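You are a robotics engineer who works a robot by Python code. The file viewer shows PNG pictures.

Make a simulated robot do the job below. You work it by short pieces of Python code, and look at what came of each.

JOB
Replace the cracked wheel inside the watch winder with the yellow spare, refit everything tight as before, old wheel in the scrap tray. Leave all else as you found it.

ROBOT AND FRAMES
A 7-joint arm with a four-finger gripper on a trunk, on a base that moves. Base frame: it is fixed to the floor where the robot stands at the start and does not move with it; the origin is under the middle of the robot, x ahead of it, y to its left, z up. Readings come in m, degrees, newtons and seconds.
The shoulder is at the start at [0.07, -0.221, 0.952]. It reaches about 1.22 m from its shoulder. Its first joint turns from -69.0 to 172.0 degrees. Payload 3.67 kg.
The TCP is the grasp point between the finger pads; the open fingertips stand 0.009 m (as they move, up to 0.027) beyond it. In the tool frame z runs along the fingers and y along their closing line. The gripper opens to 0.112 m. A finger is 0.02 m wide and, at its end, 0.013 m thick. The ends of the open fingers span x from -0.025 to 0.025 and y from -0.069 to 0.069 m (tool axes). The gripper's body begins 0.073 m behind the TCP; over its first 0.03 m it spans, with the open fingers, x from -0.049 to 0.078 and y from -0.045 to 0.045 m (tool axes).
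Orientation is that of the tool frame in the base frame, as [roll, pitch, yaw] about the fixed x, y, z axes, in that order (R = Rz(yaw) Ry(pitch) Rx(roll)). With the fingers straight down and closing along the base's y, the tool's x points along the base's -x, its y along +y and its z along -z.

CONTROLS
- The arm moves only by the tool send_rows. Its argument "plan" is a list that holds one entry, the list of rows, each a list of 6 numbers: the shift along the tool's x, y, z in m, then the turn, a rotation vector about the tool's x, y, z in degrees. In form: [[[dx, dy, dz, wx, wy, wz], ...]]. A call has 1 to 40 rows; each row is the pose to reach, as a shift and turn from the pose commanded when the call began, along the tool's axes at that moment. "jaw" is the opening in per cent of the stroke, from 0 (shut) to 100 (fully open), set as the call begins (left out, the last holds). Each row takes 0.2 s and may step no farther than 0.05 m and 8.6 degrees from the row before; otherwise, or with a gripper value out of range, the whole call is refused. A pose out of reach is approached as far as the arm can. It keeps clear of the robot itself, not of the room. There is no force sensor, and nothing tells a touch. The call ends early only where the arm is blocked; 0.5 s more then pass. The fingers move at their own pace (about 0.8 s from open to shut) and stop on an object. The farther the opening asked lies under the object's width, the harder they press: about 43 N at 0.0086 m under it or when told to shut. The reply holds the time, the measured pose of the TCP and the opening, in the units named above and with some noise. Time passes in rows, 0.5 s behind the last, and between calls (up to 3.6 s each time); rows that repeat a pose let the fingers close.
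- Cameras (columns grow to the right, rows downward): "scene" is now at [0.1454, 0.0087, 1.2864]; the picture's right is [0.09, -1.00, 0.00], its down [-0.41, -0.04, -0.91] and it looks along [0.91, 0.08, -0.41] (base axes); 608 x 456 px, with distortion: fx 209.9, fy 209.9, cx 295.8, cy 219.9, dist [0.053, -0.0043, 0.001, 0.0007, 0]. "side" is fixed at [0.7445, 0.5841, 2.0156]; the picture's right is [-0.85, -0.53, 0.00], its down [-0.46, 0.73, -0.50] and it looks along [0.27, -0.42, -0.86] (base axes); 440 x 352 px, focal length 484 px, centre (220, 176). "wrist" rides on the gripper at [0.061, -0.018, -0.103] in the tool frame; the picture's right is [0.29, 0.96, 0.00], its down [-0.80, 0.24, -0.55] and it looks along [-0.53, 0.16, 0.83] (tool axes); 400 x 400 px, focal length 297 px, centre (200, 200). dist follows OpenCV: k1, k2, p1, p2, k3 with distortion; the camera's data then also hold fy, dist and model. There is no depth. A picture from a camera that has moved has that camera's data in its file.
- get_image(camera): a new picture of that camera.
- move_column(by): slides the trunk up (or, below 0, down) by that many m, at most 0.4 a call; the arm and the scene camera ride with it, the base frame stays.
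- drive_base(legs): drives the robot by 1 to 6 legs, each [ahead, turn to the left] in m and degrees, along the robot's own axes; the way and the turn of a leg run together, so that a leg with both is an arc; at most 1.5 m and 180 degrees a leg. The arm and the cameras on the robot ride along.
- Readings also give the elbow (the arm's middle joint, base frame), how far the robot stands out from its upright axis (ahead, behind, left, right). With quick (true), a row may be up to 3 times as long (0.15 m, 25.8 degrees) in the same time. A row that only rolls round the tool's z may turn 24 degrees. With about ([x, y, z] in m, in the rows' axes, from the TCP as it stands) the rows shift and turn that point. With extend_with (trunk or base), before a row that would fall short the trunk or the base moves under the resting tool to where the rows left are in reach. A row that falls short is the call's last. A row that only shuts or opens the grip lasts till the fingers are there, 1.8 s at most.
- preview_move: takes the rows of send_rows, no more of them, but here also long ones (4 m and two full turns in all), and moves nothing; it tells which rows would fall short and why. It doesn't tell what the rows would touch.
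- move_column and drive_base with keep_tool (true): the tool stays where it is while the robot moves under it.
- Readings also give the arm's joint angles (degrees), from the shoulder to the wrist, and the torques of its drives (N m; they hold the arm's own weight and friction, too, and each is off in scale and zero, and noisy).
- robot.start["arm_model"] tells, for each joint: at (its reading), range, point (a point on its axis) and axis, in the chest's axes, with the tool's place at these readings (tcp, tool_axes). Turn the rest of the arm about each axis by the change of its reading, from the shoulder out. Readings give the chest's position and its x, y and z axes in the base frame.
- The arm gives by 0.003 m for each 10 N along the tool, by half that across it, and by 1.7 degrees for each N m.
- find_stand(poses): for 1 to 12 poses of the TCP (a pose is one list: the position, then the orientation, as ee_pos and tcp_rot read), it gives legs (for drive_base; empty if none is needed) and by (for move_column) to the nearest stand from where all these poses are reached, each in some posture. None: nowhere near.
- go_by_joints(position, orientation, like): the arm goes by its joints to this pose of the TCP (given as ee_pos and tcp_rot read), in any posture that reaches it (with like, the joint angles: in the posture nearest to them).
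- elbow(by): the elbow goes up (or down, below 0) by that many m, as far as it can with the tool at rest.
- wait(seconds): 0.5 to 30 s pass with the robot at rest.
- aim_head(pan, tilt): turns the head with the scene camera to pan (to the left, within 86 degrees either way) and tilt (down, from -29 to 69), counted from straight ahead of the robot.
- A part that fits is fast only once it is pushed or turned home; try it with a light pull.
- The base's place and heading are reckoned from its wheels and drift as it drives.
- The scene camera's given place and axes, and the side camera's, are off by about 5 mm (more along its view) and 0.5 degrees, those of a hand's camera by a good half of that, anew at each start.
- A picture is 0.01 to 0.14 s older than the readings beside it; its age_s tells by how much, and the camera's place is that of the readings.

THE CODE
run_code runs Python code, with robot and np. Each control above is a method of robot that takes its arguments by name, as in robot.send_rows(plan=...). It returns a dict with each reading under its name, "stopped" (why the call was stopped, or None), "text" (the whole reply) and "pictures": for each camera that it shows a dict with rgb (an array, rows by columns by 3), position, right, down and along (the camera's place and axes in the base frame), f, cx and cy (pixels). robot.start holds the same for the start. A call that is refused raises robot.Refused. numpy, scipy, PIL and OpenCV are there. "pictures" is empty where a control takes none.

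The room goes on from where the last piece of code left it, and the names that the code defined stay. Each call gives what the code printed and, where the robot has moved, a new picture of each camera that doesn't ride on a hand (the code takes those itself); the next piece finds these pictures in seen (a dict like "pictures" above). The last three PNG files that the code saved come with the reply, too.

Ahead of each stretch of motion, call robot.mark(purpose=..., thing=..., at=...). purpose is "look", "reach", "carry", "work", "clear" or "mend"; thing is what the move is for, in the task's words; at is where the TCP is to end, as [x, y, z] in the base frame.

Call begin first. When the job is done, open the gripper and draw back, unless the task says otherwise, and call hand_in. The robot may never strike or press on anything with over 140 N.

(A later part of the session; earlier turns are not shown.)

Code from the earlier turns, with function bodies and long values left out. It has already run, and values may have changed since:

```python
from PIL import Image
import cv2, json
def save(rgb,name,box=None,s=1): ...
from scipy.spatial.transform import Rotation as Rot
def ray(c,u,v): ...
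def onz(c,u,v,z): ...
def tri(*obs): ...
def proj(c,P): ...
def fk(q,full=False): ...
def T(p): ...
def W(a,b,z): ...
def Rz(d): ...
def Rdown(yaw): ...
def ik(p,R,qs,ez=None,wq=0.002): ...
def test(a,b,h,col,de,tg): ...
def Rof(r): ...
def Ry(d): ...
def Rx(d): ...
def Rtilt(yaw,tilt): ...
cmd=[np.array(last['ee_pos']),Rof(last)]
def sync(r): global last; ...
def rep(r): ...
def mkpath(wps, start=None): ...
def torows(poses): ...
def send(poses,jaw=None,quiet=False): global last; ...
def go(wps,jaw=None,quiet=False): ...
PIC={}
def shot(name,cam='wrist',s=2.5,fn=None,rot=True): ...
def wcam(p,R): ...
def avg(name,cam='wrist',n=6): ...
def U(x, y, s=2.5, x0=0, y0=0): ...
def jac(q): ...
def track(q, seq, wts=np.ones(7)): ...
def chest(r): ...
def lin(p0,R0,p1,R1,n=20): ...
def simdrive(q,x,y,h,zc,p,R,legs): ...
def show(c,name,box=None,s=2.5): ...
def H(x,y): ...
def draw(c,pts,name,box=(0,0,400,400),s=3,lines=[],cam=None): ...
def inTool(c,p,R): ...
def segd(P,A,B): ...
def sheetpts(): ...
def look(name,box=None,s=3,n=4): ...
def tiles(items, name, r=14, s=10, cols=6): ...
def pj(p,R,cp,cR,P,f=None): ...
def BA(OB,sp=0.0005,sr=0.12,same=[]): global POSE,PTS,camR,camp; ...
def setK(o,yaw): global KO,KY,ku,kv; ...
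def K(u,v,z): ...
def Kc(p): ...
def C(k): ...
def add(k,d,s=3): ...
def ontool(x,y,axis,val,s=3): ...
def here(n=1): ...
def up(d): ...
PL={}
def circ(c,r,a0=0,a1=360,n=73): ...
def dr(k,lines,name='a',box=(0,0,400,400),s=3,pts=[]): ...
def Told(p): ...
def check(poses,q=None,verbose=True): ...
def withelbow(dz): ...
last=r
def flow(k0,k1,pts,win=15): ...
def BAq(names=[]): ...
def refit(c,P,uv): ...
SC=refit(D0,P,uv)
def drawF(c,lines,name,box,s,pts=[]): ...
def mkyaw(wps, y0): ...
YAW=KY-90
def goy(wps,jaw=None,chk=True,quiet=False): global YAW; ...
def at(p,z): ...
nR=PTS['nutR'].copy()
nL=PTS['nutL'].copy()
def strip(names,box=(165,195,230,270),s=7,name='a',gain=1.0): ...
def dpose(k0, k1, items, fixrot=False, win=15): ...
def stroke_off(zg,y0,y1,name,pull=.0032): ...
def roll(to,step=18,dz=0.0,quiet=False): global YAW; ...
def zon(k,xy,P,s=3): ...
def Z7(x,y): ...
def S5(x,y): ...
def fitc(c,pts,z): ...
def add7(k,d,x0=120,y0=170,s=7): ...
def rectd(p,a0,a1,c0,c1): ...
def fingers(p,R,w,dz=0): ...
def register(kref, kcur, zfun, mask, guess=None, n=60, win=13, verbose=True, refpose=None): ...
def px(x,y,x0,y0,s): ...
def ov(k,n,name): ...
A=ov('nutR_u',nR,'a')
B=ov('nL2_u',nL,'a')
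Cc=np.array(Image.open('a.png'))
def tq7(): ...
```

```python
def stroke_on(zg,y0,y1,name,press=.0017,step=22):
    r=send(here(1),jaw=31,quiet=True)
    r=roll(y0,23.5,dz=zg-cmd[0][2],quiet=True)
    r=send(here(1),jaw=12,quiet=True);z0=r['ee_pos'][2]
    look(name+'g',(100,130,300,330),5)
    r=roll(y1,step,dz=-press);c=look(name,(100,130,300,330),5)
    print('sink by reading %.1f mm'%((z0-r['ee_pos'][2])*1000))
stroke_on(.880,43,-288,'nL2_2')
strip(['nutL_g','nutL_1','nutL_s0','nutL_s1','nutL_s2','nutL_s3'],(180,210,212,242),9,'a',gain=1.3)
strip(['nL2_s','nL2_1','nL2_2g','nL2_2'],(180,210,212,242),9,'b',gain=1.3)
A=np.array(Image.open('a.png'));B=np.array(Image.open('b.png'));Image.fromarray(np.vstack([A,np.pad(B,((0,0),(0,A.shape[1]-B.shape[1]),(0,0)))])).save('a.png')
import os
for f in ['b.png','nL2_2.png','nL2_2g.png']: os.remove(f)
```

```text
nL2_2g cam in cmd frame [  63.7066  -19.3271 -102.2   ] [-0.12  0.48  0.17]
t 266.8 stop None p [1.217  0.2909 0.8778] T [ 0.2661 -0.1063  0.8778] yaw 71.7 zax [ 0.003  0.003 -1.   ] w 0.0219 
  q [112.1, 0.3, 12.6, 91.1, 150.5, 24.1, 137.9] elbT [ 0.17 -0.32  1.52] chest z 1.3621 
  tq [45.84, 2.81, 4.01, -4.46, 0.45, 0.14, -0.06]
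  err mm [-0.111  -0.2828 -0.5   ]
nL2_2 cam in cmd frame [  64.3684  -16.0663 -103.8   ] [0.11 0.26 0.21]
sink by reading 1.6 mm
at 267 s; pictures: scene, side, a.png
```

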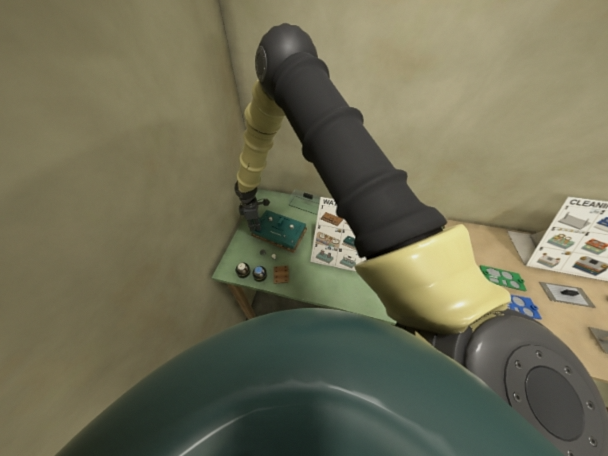

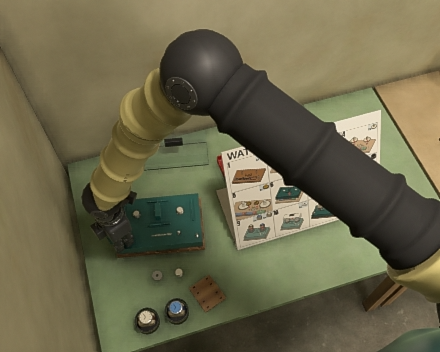

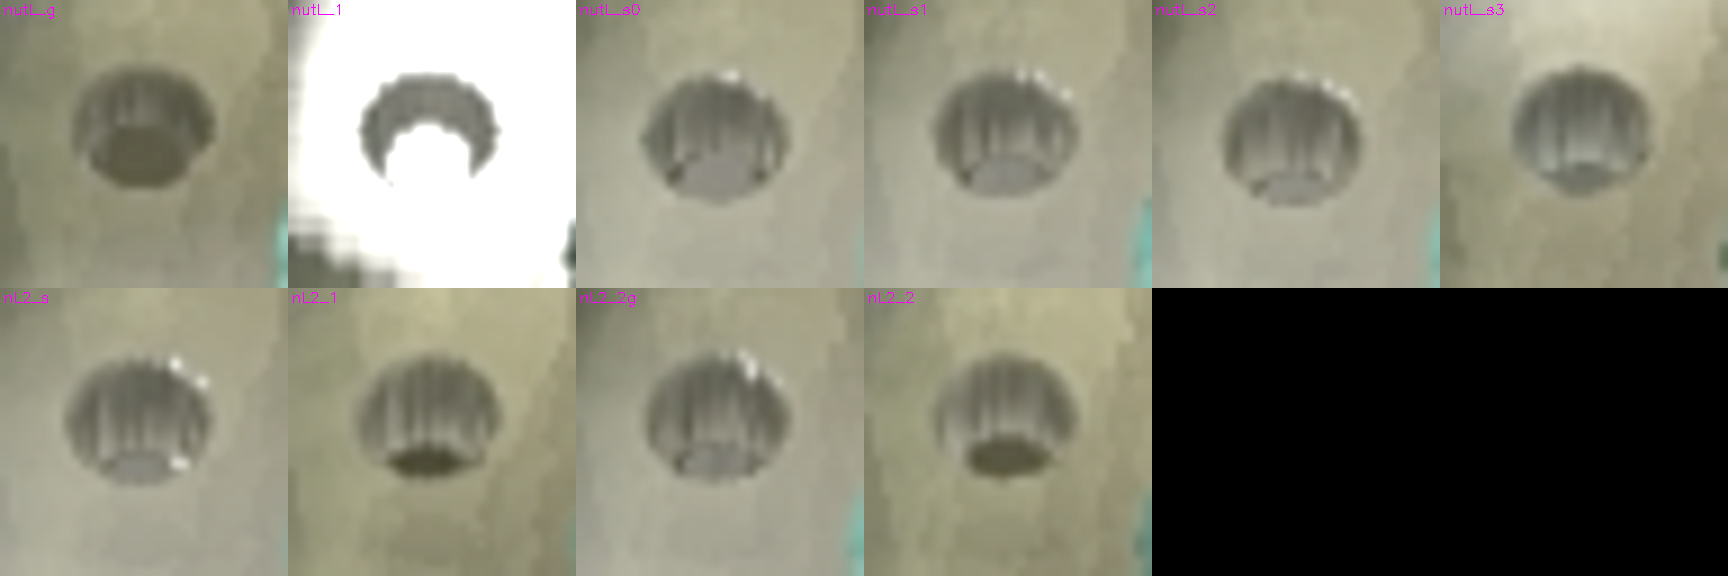

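```python
stroke_on(.879,43,-288,'nL2_3',press=.0015)
def holes(names):
    strip(names,(180,210,212,242),9,'a',gain=1.3)
    for f in os.listdir('.'):
        if f.startswith(('nL2_','nR2_')) and f.endswith('.png'): os.remove(f)
holes(['nL2_1','nL2_2','nL2_3','nutL_g','nutL_0'])
```

```text
nL2_3g cam in cmd frame [  64.9104  -19.2984 -102.5   ] [-0.15  0.46  0.  ]
t 275.6 stop None p [1.2155 0.2899 0.8758] T [ 0.2656 -0.108   0.8758] yaw 71.9 zax [ 0.003 -0.001 -1.   ] w 0.0221 
  q [111.6, 2.7, 15.4, 91.2, 142.6, 25.8, 143.9] elbT [ 0.18 -0.33  1.52] chest z 1.3607 
  tq [46.98, 1.74, 4.65, -4.74, 0.3, 0.27, -0.1]
  err mm [-1.611  -1.2828 -1.7   ]
nL2_3 cam in cmd frame [  63.6433  -16.3564 -103.3   ] [0.28 0.61 0.15]
sink by reading 3.1 mm
at 276 s; pictures: scene, side, a.png
```

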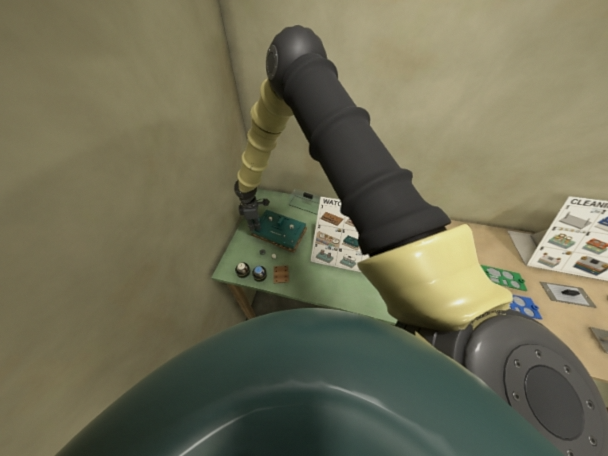

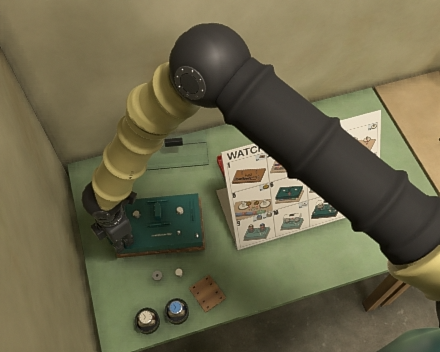

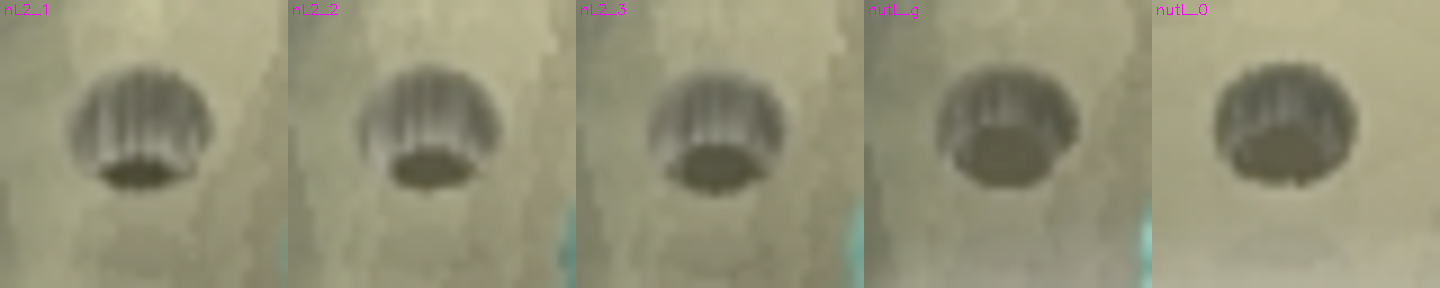

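```python
stroke_on(.8783,43,-288,'nL2_4',press=.0012)
holes(['nL2_2','nL2_3','nL2_4','nutL_g','nutL_0'])
```

```text
nL2_4g cam in cmd frame [  64.2037  -19.2737 -102.9   ] [-0.13  0.34  0.  ]
t 284.3 stop None p [1.2167 0.2896 0.8763] T [ 0.2667 -0.1075  0.8763] yaw 71.6 zax [ 0.003  0.003 -1.   ] w 0.0232 
  q [111.1, 3.8, 16.5, 91.1, 139.9, 26.4, 145.9] elbT [ 0.19 -0.34  1.52] chest z 1.3595 
  tq [47.18, 1.39, 4.29, -3.88, 0.46, 0.61, 0.01]
  err mm [-0.411  -1.5828 -0.8   ]
nL2_4 cam in cmd frame [  63.3271  -16.3588 -102.2   ] [0.18 0.28 0.36]
sink by reading 0.2 mm
at 284 s; pictures: scene, side, a.png
```

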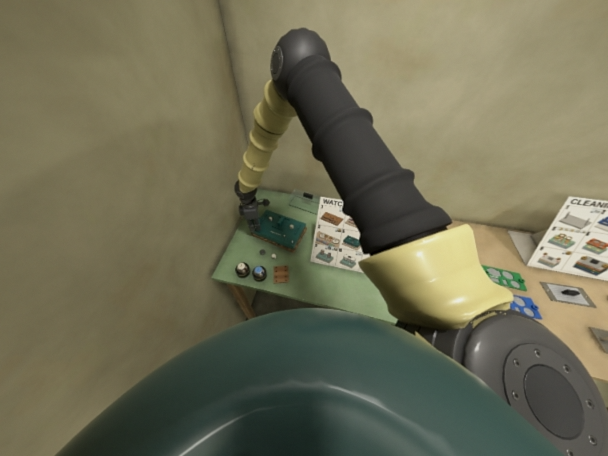

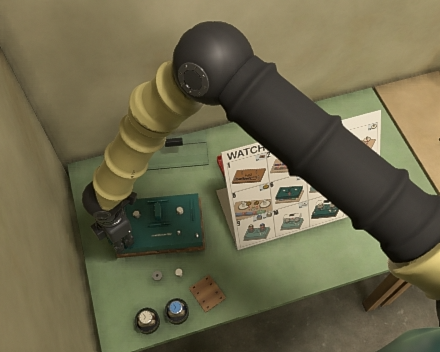

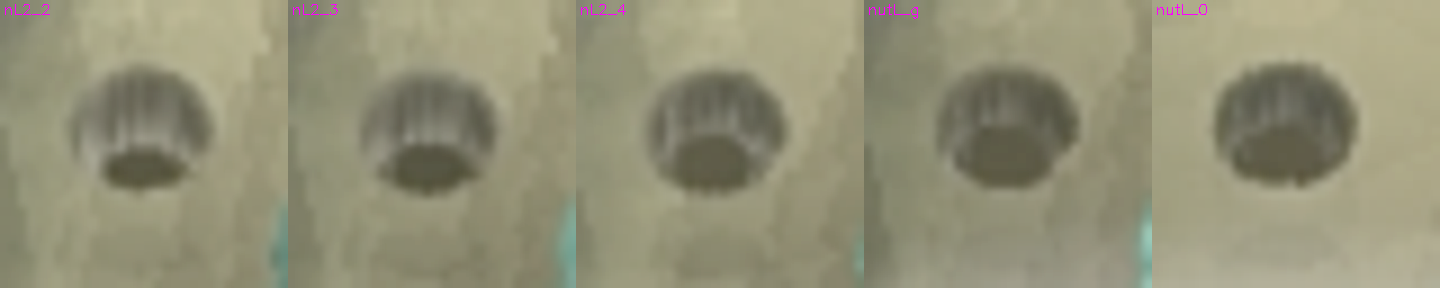

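```python
def yawnow(r):
    R=Rof(r);return np.degrees(Rot.from_matrix(R@cmd[1].T).as_rotvec()[2])
def tighten(ymin,inc=36,lim=.35):
    while YAW>ymin:
        r=roll(max(YAW-inc,ymin),18,quiet=True)
        t7=r['joint torques'][6];lag=yawnow(r)
        print('yaw %.0f lag %.2f tq7 %.2f w %.4f'%(YAW,lag,t7,r['gripper_width']),r['stopped'])
        if r['stopped'] or abs(t7)>lim or lag>1.0: return True
    return False
r=send(here(1),jaw=31,quiet=True)
r=roll(43,23.5,dz=.8775-cmd[0][2],quiet=True)
r=send(here(1),jaw=12,quiet=True);look('nL2_5g')
print(tighten(-288))
look('nL2_5')
holes(['nL2_4','nL2_5g','nL2_5','nutL_g','nutL_0'])
strip(['nL2_5g','nL2_5'],(160,190,235,280),6,'b',gain=1.3)
```

```text
nL2_5g cam in cmd frame [  63.7214  -18.9031 -102.8   ] [-0.16  0.59  0.11]
yaw 7 lag -0.20 tq7 0.03 w 0.0218 None
yaw -29 lag -0.00 tq7 0.03 w 0.0218 None
yaw -65 lag 0.20 tq7 0.14 w 0.0218 None
yaw -101 lag 0.30 tq7 0.29 w 0.0218 None
yaw -137 lag 0.60 tq7 0.30 w 0.0227 None
yaw -173 lag 0.10 tq7 -0.28 w 0.0227 None
yaw -209 lag 0.90 tq7 0.53 w 0.0235 None
True
nL2_5 cam in cmd frame [  60.6155  -16.2404 -102.5   ] [ 0.1   0.55 -1.02]
at 295 s; pictures: scene, side, a.png, b.png
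```

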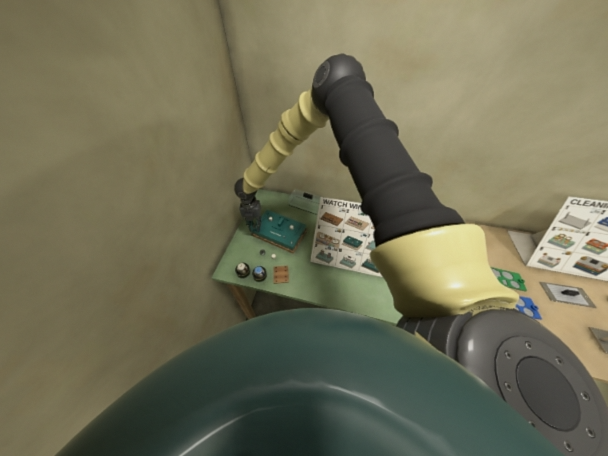

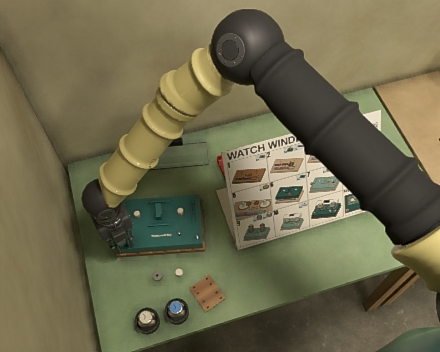

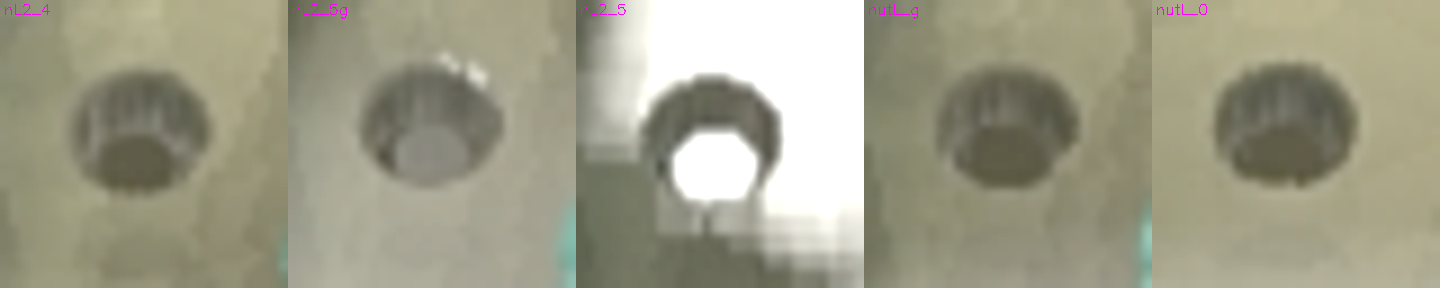

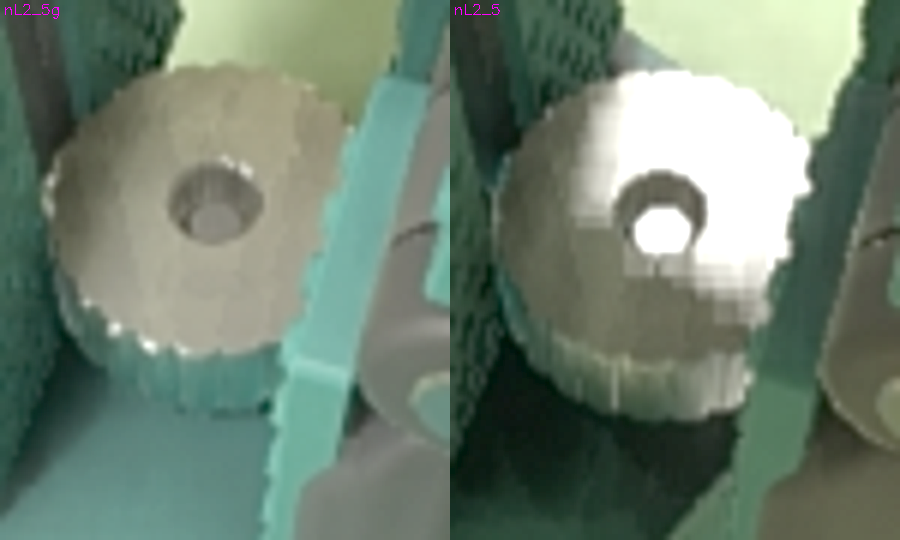

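```python
a=avg('s8','side');b=PIC['s4']
save(np.hstack([b['rgb'][170:290,95:225],a['rgb'][170:290,95:225]]),'a.png',None,6)
show(PIC['nL2_5'],'b',None,3)
for i in range(3):
    r=robot.wait(seconds=0.5) if False else None
print(last['joint torques'],yawnow(last))
```

```text
[49.59, -0.35, 10.71, -4.29, 1.17, 0.3, 0.53] 0.8999997715350408
at 295 s; pictures: a.png, b.png
```

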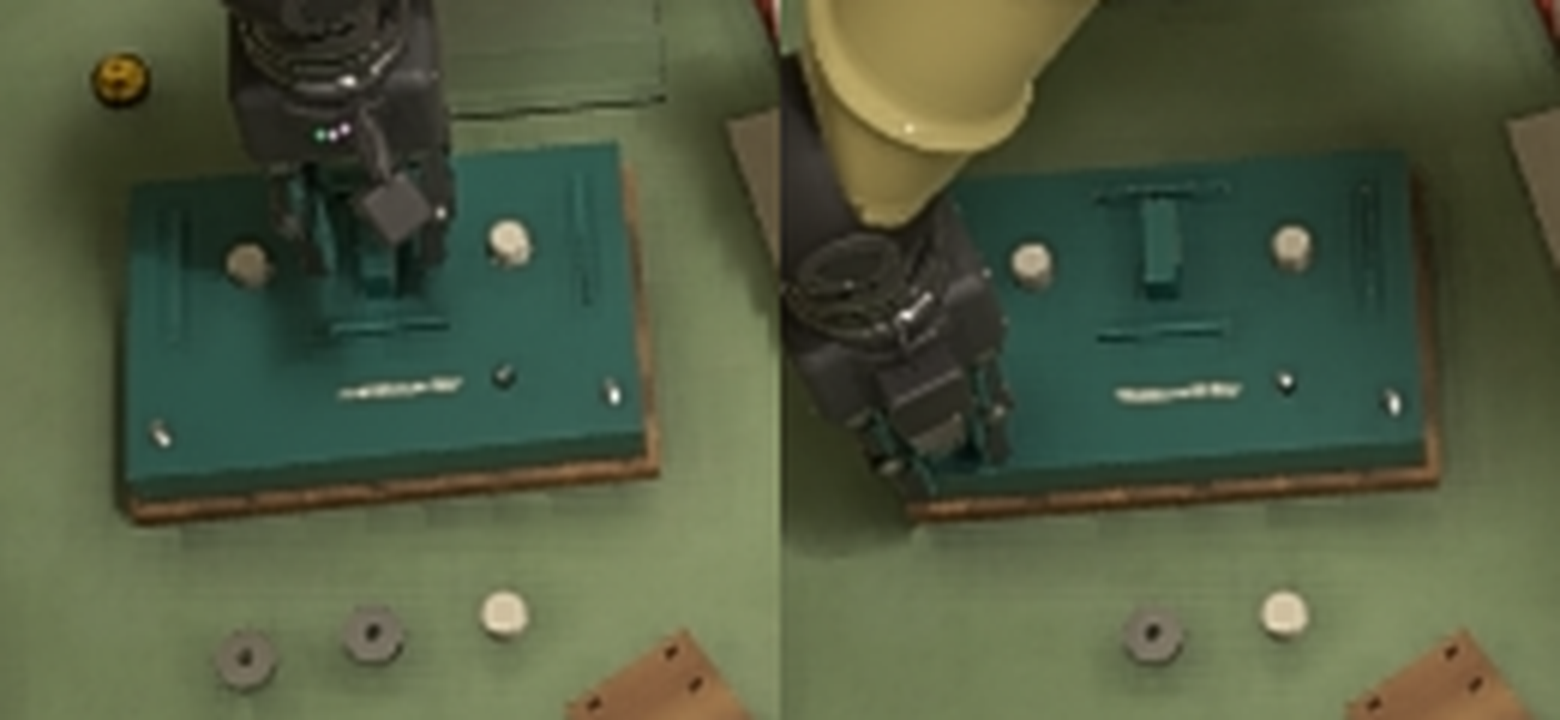

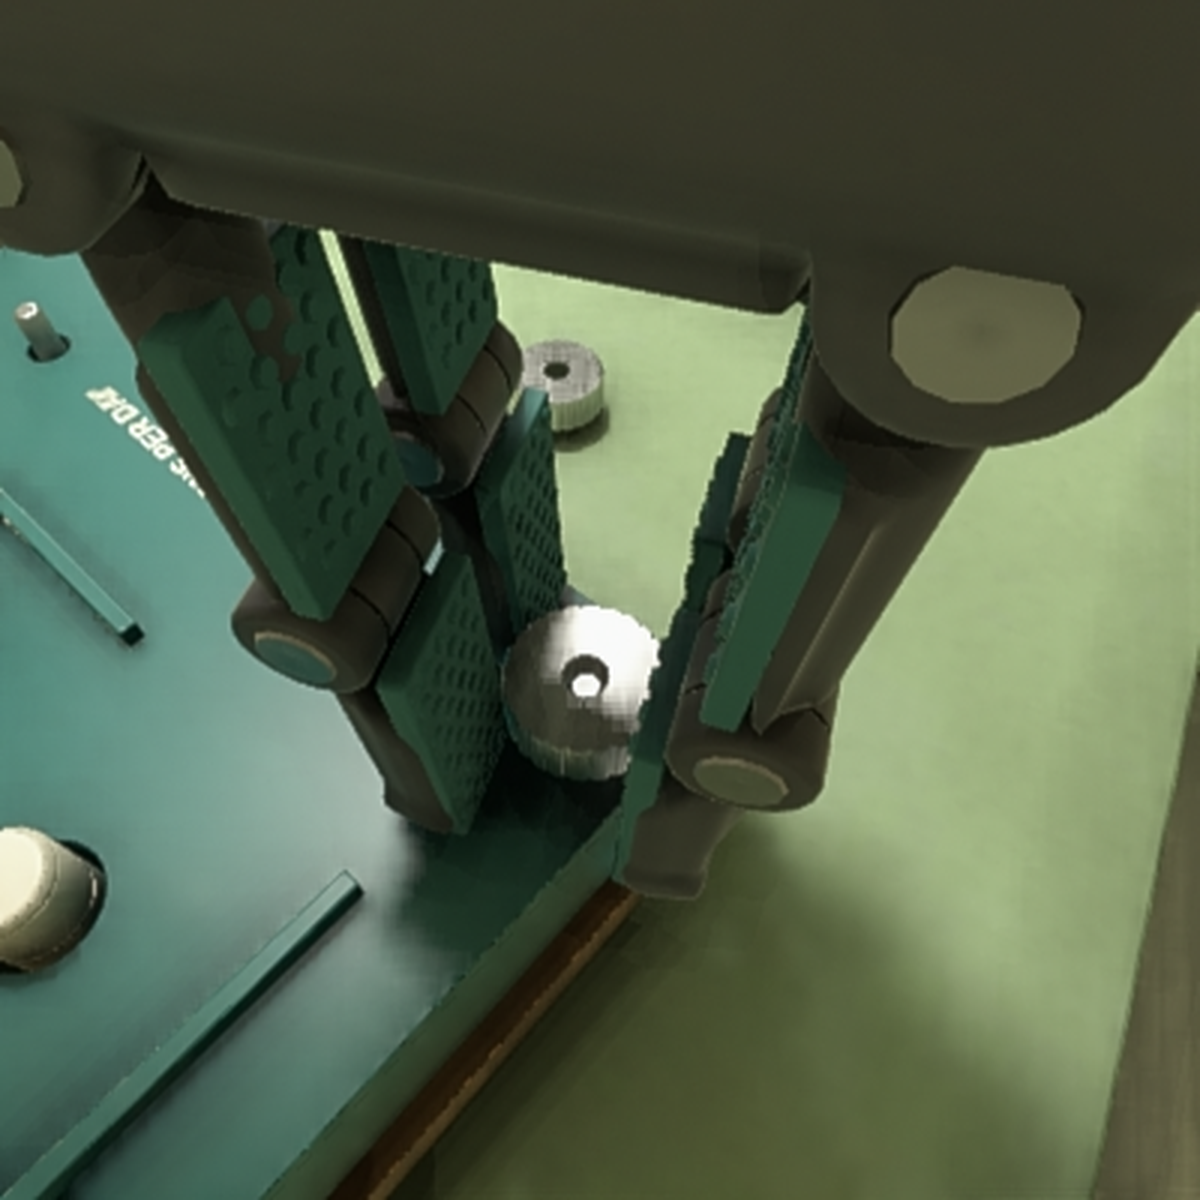

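```python
robot.mark(purpose='clear',thing='left thumb nut',at=list(map(float,at(nL,.915))))
send(here(1),jaw=33,quiet=True)
pn=at(b_ if False else PL['nutR'][0]+[-.0001,.0008,0],.8285)
robot.mark(purpose='reach',thing='right thumb nut',at=list(map(float,pn)))
goy([(at(nL,.915),-180,.025,.012),(at(pn,.915),-85,.035,.03),(at(pn,.875),-55,.025)])
look('nR2_h')
```

```text
rows 21 q end [105.  22.  36. 108.  91.  41. -49.] margin [ 61.  38. 110.  35.  49.  73.  94.] sheet clear upper/fore/hand [0.221 0.179 0.165] elbow z min 1.46
t 301.0 stop None p [1.0958 0.3047 0.875 ] T [ 0.1642 -0.1734  0.875 ] yaw -54.9 zax [-0.004 -0.001 -1.   ] w 0.0371 
  q [104.8, 22.6, 36.6, 107.9, 90.6, 40.9, -48.8] elbT [ 0.27 -0.47  1.46] chest z 1.361 
  tq [43.65, -0.58, 12.7, -1.23, 0.18, -0.46, 0.12]
  err mm [-2.1346 -0.7158  0.    ]
nR2_h cam in cmd frame [  61.3211  -20.8292 -104.6   ] [ 0.23  0.61 -0.04]
at 301 s; pictures: scene, side, nR2_h.png
```

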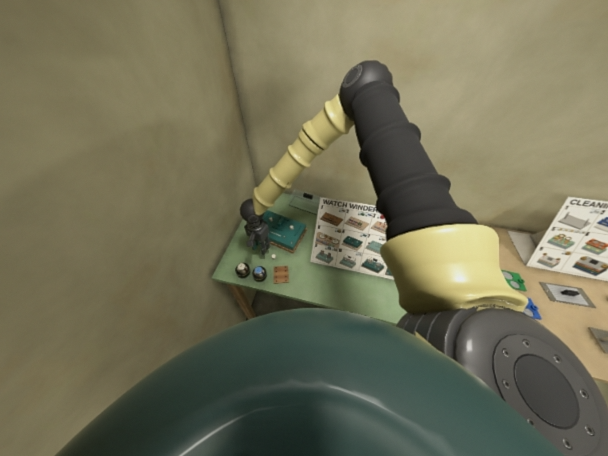

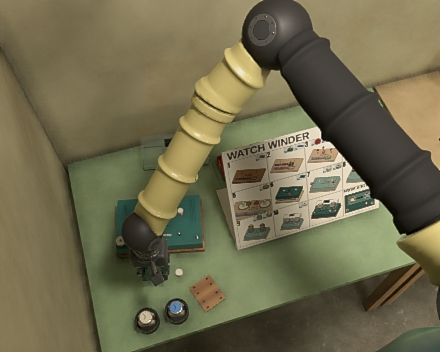

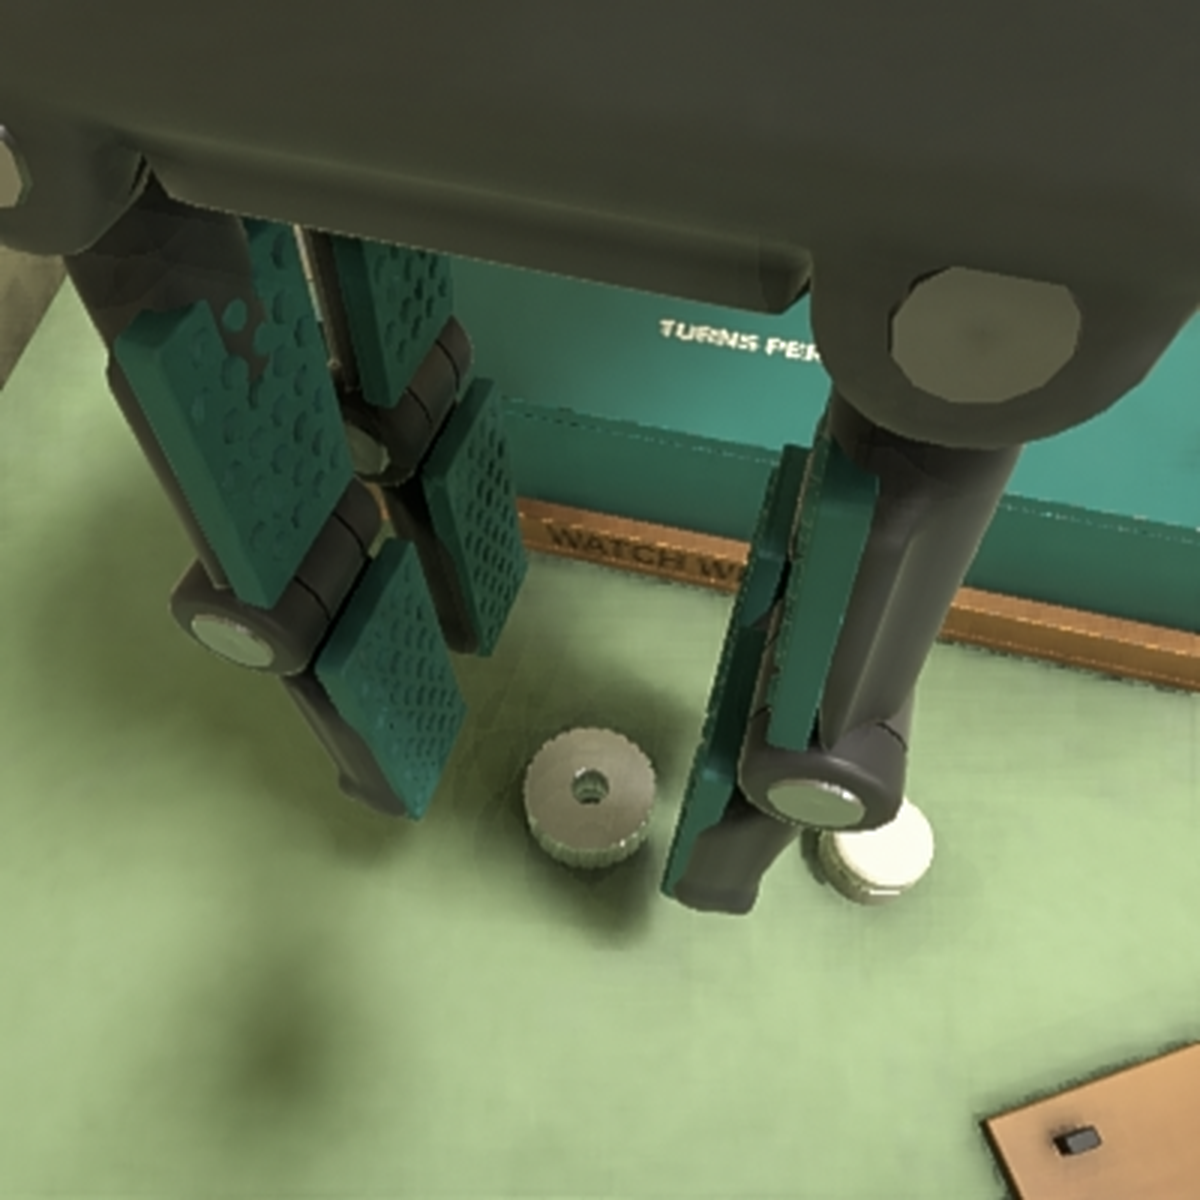

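```python
c=C('nR2_h');a=onz(c,*U(590,787,3),.8143);print('off',(a-pn)[:2]*1000)
tn=at(a,.8285)
goy([(tn,-30,.02)],chk=False)
send(here(1),jaw=12)
look('nR2_g')
s9=avg('s9','side')
def sflow(k0,k1,pts,z):
    g=lambda k:cv2.cvtColor(PIC[k]['rgb'],cv2.COLOR_RGB2GRAY)
    A,B=g(k0),g(k1);A=cv2.resize(A,None,fx=4,fy=4,interpolation=cv2.INTER_CUBIC);B=cv2.resize(B,None,fx=4,fy=4,interpolation=cv2.INTER_CUBIC)
    p=((np.array(pts,np.float32)+.5)*4-.5).reshape(-1,1,2)
    q,st,e=cv2.calcOpticalFlowPyrLK(A,B,p,None,winSize=(33,33),maxLevel=2,criteria=(3,50,.001));q=(q.reshape(-1,2)+.5)/4-.5
    for a,b,zz in zip(pts,q,z):
        A3,B3=onz(SC,*a,zz),onz(SC,*b,zz);print(Kc(A3).round(3),'moved uv mm',(np.array([(B3-A3)@ku,(B3-A3)@kv])*1000).round(1))
f=lambda x,y:(95+(x+.5)/6-.5,170+(y+.5)/6-.5)
sflow('s4','s8',[f(509,242),f(247,262),f(612,390),f(503,374),f(655,470),f(400,388),f(616,145)],[.859,.859,.855,.855,.805,.848,.848])
c=C('nL2_5');print('knob shaft',Kc(onz(c,*U(28,311,3),.859)))
strip(['nutR_g','nR2_g'],(150,170,250,280),4,'nR2_g')
```

```text
off [ 0.4316 -0.8159]
t 302.4 stop None p [1.0975 0.3045 0.8278] T [ 0.1657 -0.1724  0.8278] yaw -29.7 zax [-0.002 -0.003 -1.   ] w 0.0371 
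  q [100.9, 20.9, 35.3, 104.7, 87.8, 38.7, -72.6] elbT [ 0.27 -0.45  1.43] chest z 1.361 
  tq [45.14, -0.76, 12.5, -0.74, 0.27, -0.54, 0.05]
  err mm [-0.8662 -0.0999 -0.7   ]
t 303.3 stop None p [1.0971 0.3044 0.8276] T [ 0.1654 -0.1728  0.8276] yaw -30.3 zax [-0.001 -0.002 -1.   ] w 0.0222 
  q [100.8, 21.0, 35.3, 104.8, 87.7, 38.6, -72.0] elbT [ 0.27 -0.45  1.42] chest z 1.361 
  tq [44.11, 0.34, 12.31, -0.74, 0.27, -0.33, 0.11]
  err mm [-1.2662 -0.1999 -0.9   ]
nR2_g cam in cmd frame [  62.2526  -21.5076 -103.    ] [0.14 0.45 0.24]
[-0.002 -0.06   0.859] moved uv mm [-2.8 -0.8]
[0.    0.057 0.859] moved uv mm [ 0.6 -2.2]
[-0.076 -0.1    0.855] moved uv mm [ -32.8 -164.7]
[-0.064 -0.053  0.855] moved uv mm [-3.4 -1.2]
[-0.095 -0.115  0.805] moved uv mm [-213.1 -476.4]
[-0.063 -0.007  0.848] moved uv mm [-1.9  6.4]
[ 0.048 -0.111  0.848] moved uv mm [159.6  71.9]
knob shaft [-0.0703 -0.0522  0.859 ]
at 303 s; pictures: scene, side, nR2_g.png
```

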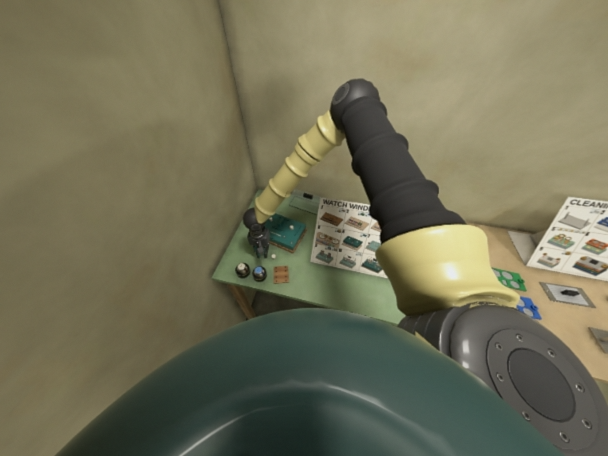

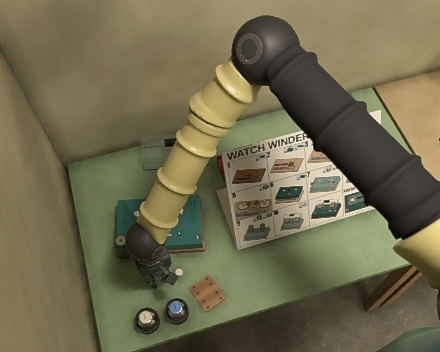

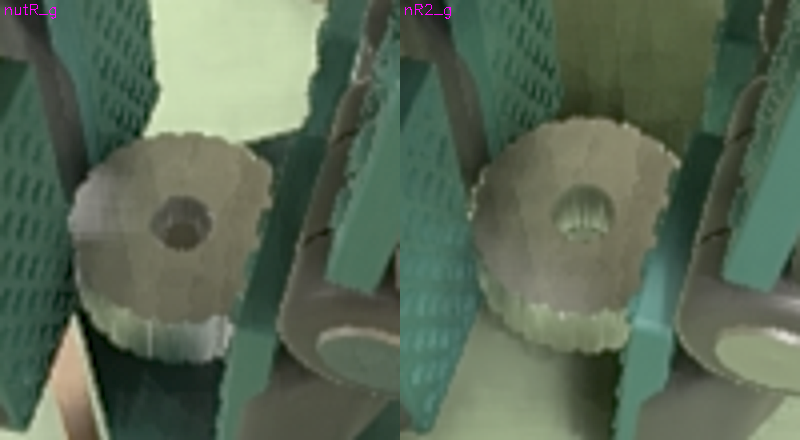

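```python
nR0=nR.copy();nR1=nR0-.0045*ku-.0005*kv
robot.mark(purpose='carry',thing='right thumb nut',at=list(map(float,at(nR1,.881))))
goy([(at(tn,.915),-5,.03,.03),(at(nR1,.917),32,.03)])
look('nR2_u')
B=ov('nR2_u',nR1,'a');strip(['nR2_u'],(170,205,225,290),10,'a',1.8);Cc=np.array(Image.open('a.png'))
Image.fromarray(np.hstack([B,Cc])).save('a.png')
```

```text
rows 9 q end [ 113.   37.   30.  116.   88.   41. -144.] margin [ 57.  44. 110.  28.  71.  72.  28.] sheet clear upper/fore/hand [0.195 0.106 0.035] elbow z min 1.44
t 305.6 stop None p [1.0616 0.1728 0.9167] T [ 0.2225 -0.2965  0.9167] yaw 32.0 zax [-0.005  0.001 -1.   ] w 0.0222 
  q [113.2, 36.4, 29.3, 116.1, 88.8, 40.9, -144.2] elbT [ 0.28 -0.6   1.5 ] chest z 1.361 
  tq [38.76, -5.38, 12.3, -0.43, 0.3, -0.32, -0.02]
  err mm [ 0.596   0.0232 -0.3   ]
nR2_u cam in cmd frame [  62.3065  -19.8802 -103.7   ] [-0.16  0.73 -0.02]
at 306 s; pictures: scene, side, nR2_u.png, a.png
```

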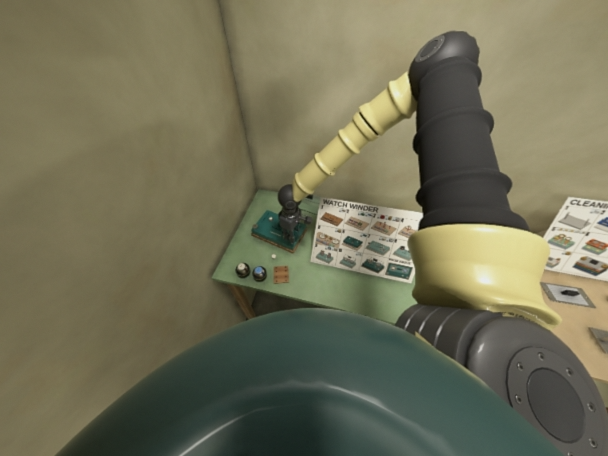

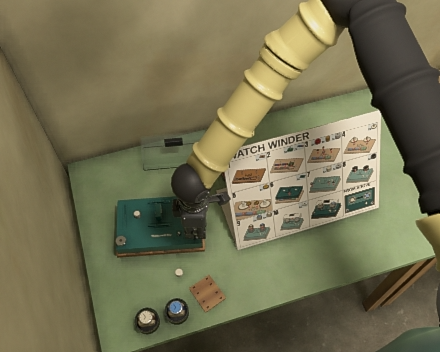

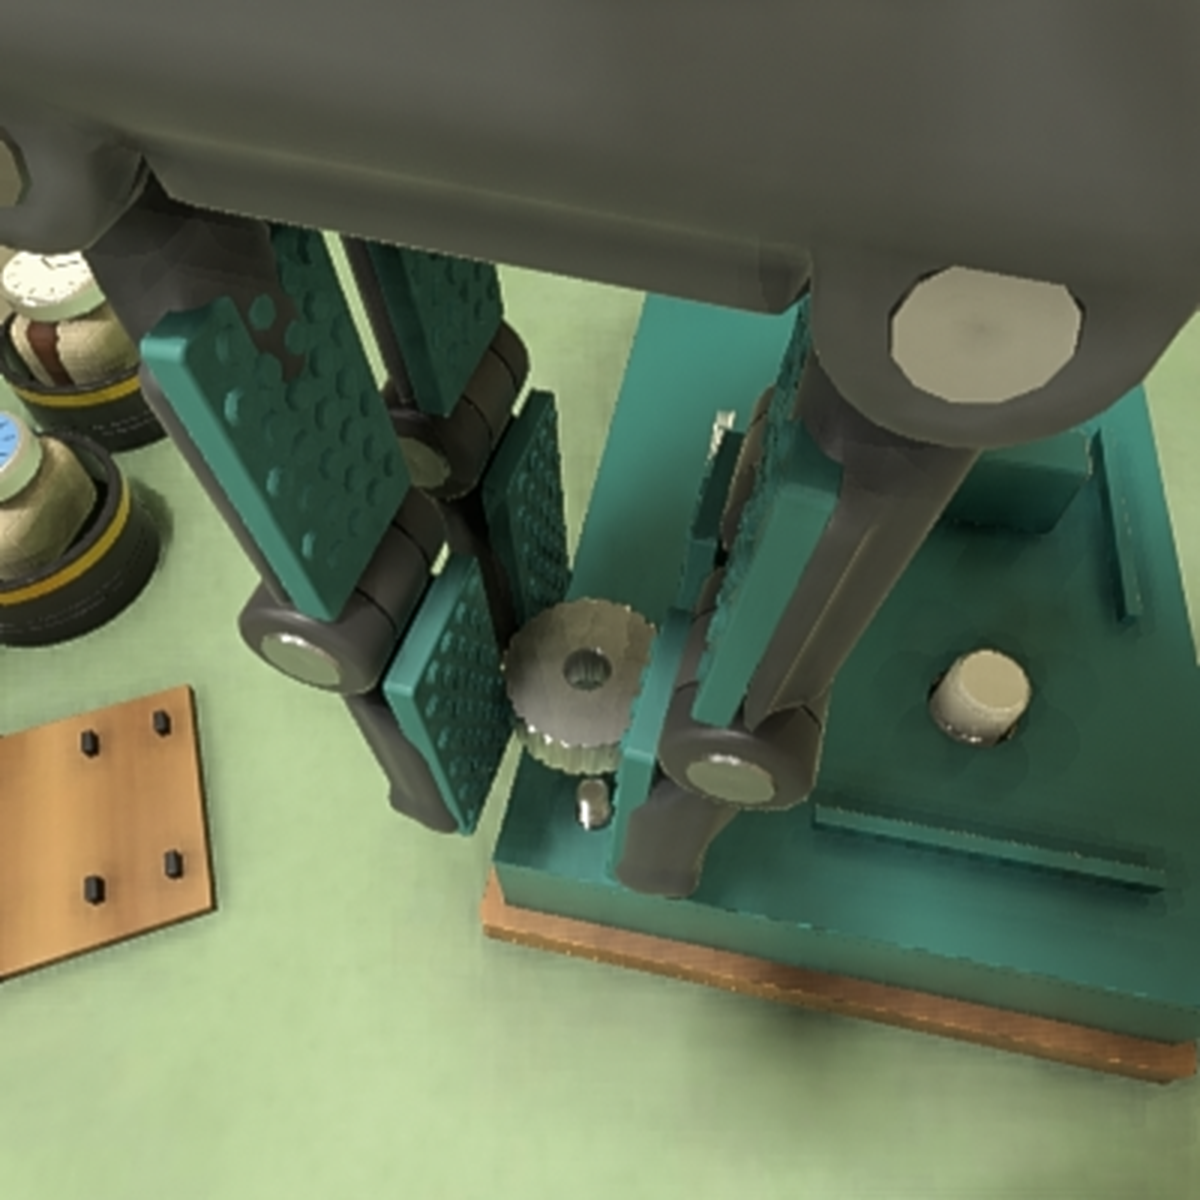

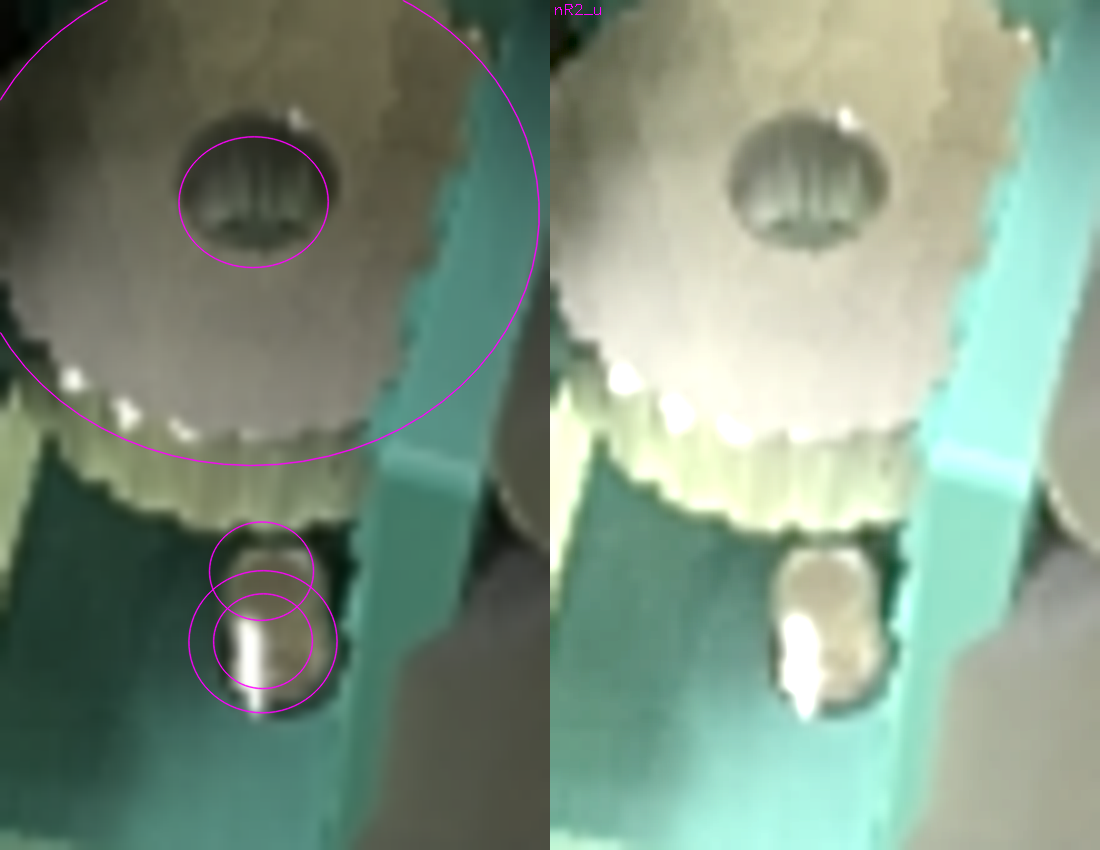

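```python
c=C('nR2_u');p,R=PIC['nR2_u']['cmd']
st=(onz(c,*U(276,590,10,170,205),.8583)+onz(c,*U(278,660,10,170,205),.8473))/2
ho=onz(c,*U(258,181,10,170,205),p[2]-.0140)
print('stud-cmd tool',(R.T@(st-p))[:2]*1000,'hole-cmd tool',(R.T@(ho-p))[:2]*1000)
nR=at(st,.8628);ecc=at(ho-p,0);print(Kc(nR))
hn=nR-ecc
goy([(at(hn,.903),32,.008)],chk=False)
look('nR2_v')
B=ov('nR2_v',nR,'a');strip(['nR2_v'],(170,205,225,290),10,'a',1.8);Cc=np.array(Image.open('a.png'))
Image.fromarray(np.hstack([B,Cc])).save('a.png');os.remove('nR2_v.png')
```

```text
stud-cmd tool [ 0.6438 -1.1386] hole-cmd tool [-0.7799  0.0019]
[-0.0792 -0.0994  0.8628]
t 306.2 stop None p [1.06   0.1711 0.9024] T [ 0.2224 -0.2989  0.9024] yaw 31.9 zax [-0.006  0.    -1.   ] w 0.0222 
  q [111.9, 36.1, 29.0, 115.5, 87.6, 40.1, -143.4] elbT [ 0.29 -0.6   1.49] chest z 1.361 
  tq [39.95, -4.41, 12.54, 0.21, 0.23, -0.41, 0.07]
  err mm [-0.401   0.0448 -0.6   ]
nR2_v cam in cmd frame [  62.9391  -19.5773 -104.1   ] [0.05 0.78 0.09]
at 306 s; pictures: scene, side, a.png
```

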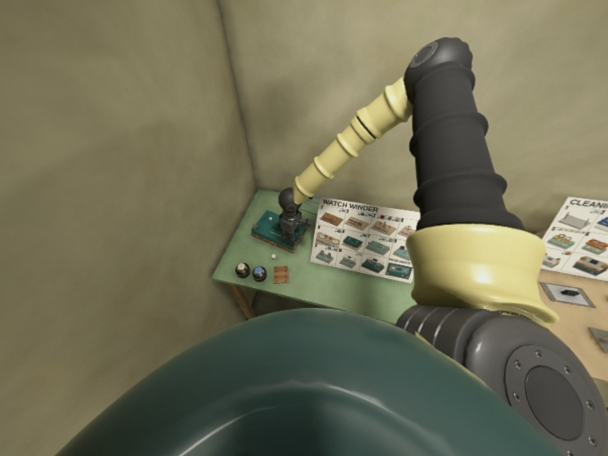

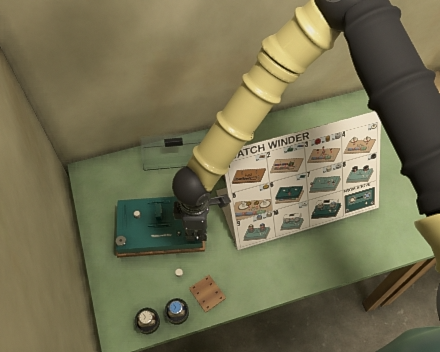

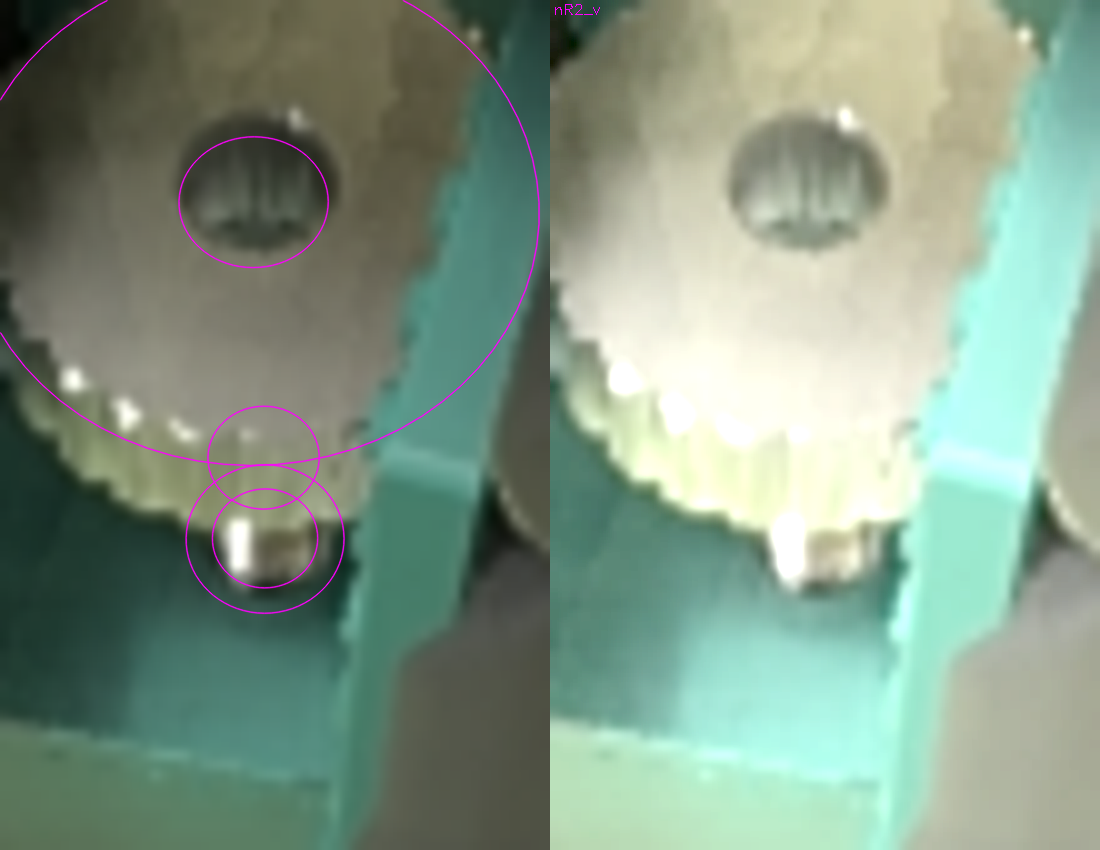

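```python
goy([(at(hn,.892),32,.008),(at(hn,.884),32,.003),(at(nR,.879),32,.003)],chk=False)
look('nR2_s')
holes(['nL2_s','nR2_v','nR2_s','nutR_g','nutR_0'])
strip(['nR2_v','nR2_s'],(160,190,235,280),6,'b',gain=1.3)
ps=[(cmd[0],Rdown(y)) for y in np.linspace(32,-275,40)];check(ps)
```

```text
t 307.8 stop None p [1.0609 0.1702 0.8794] T [ 0.2236 -0.299   0.8794] yaw 31.9 zax [-0.006  0.    -1.   ] w 0.0222 
  q [109.5, 35.2, 28.8, 114.0, 85.9, 38.8, -142.3] elbT [ 0.29 -0.59  1.48] chest z 1.361 
  tq [37.85, -4.62, 10.63, -0.84, 0.02, -0.17, -0.01]
  err mm [-0.1614 -1.2701  0.4   ]
nR2_s cam in cmd frame [  64.9591  -20.8089 -104.6   ] [ 0.01  0.66 -0.01]
rows 40 q end [ 99.  46.  46. 114.  79.  53. 162.] margin [ 60.  58. 101.  30.  78.  62.  10.] sheet clear upper/fore/hand [0.166 0.071 0.019] elbow z min 1.39
at 308 s; pictures: scene, side, a.png, b.png
```

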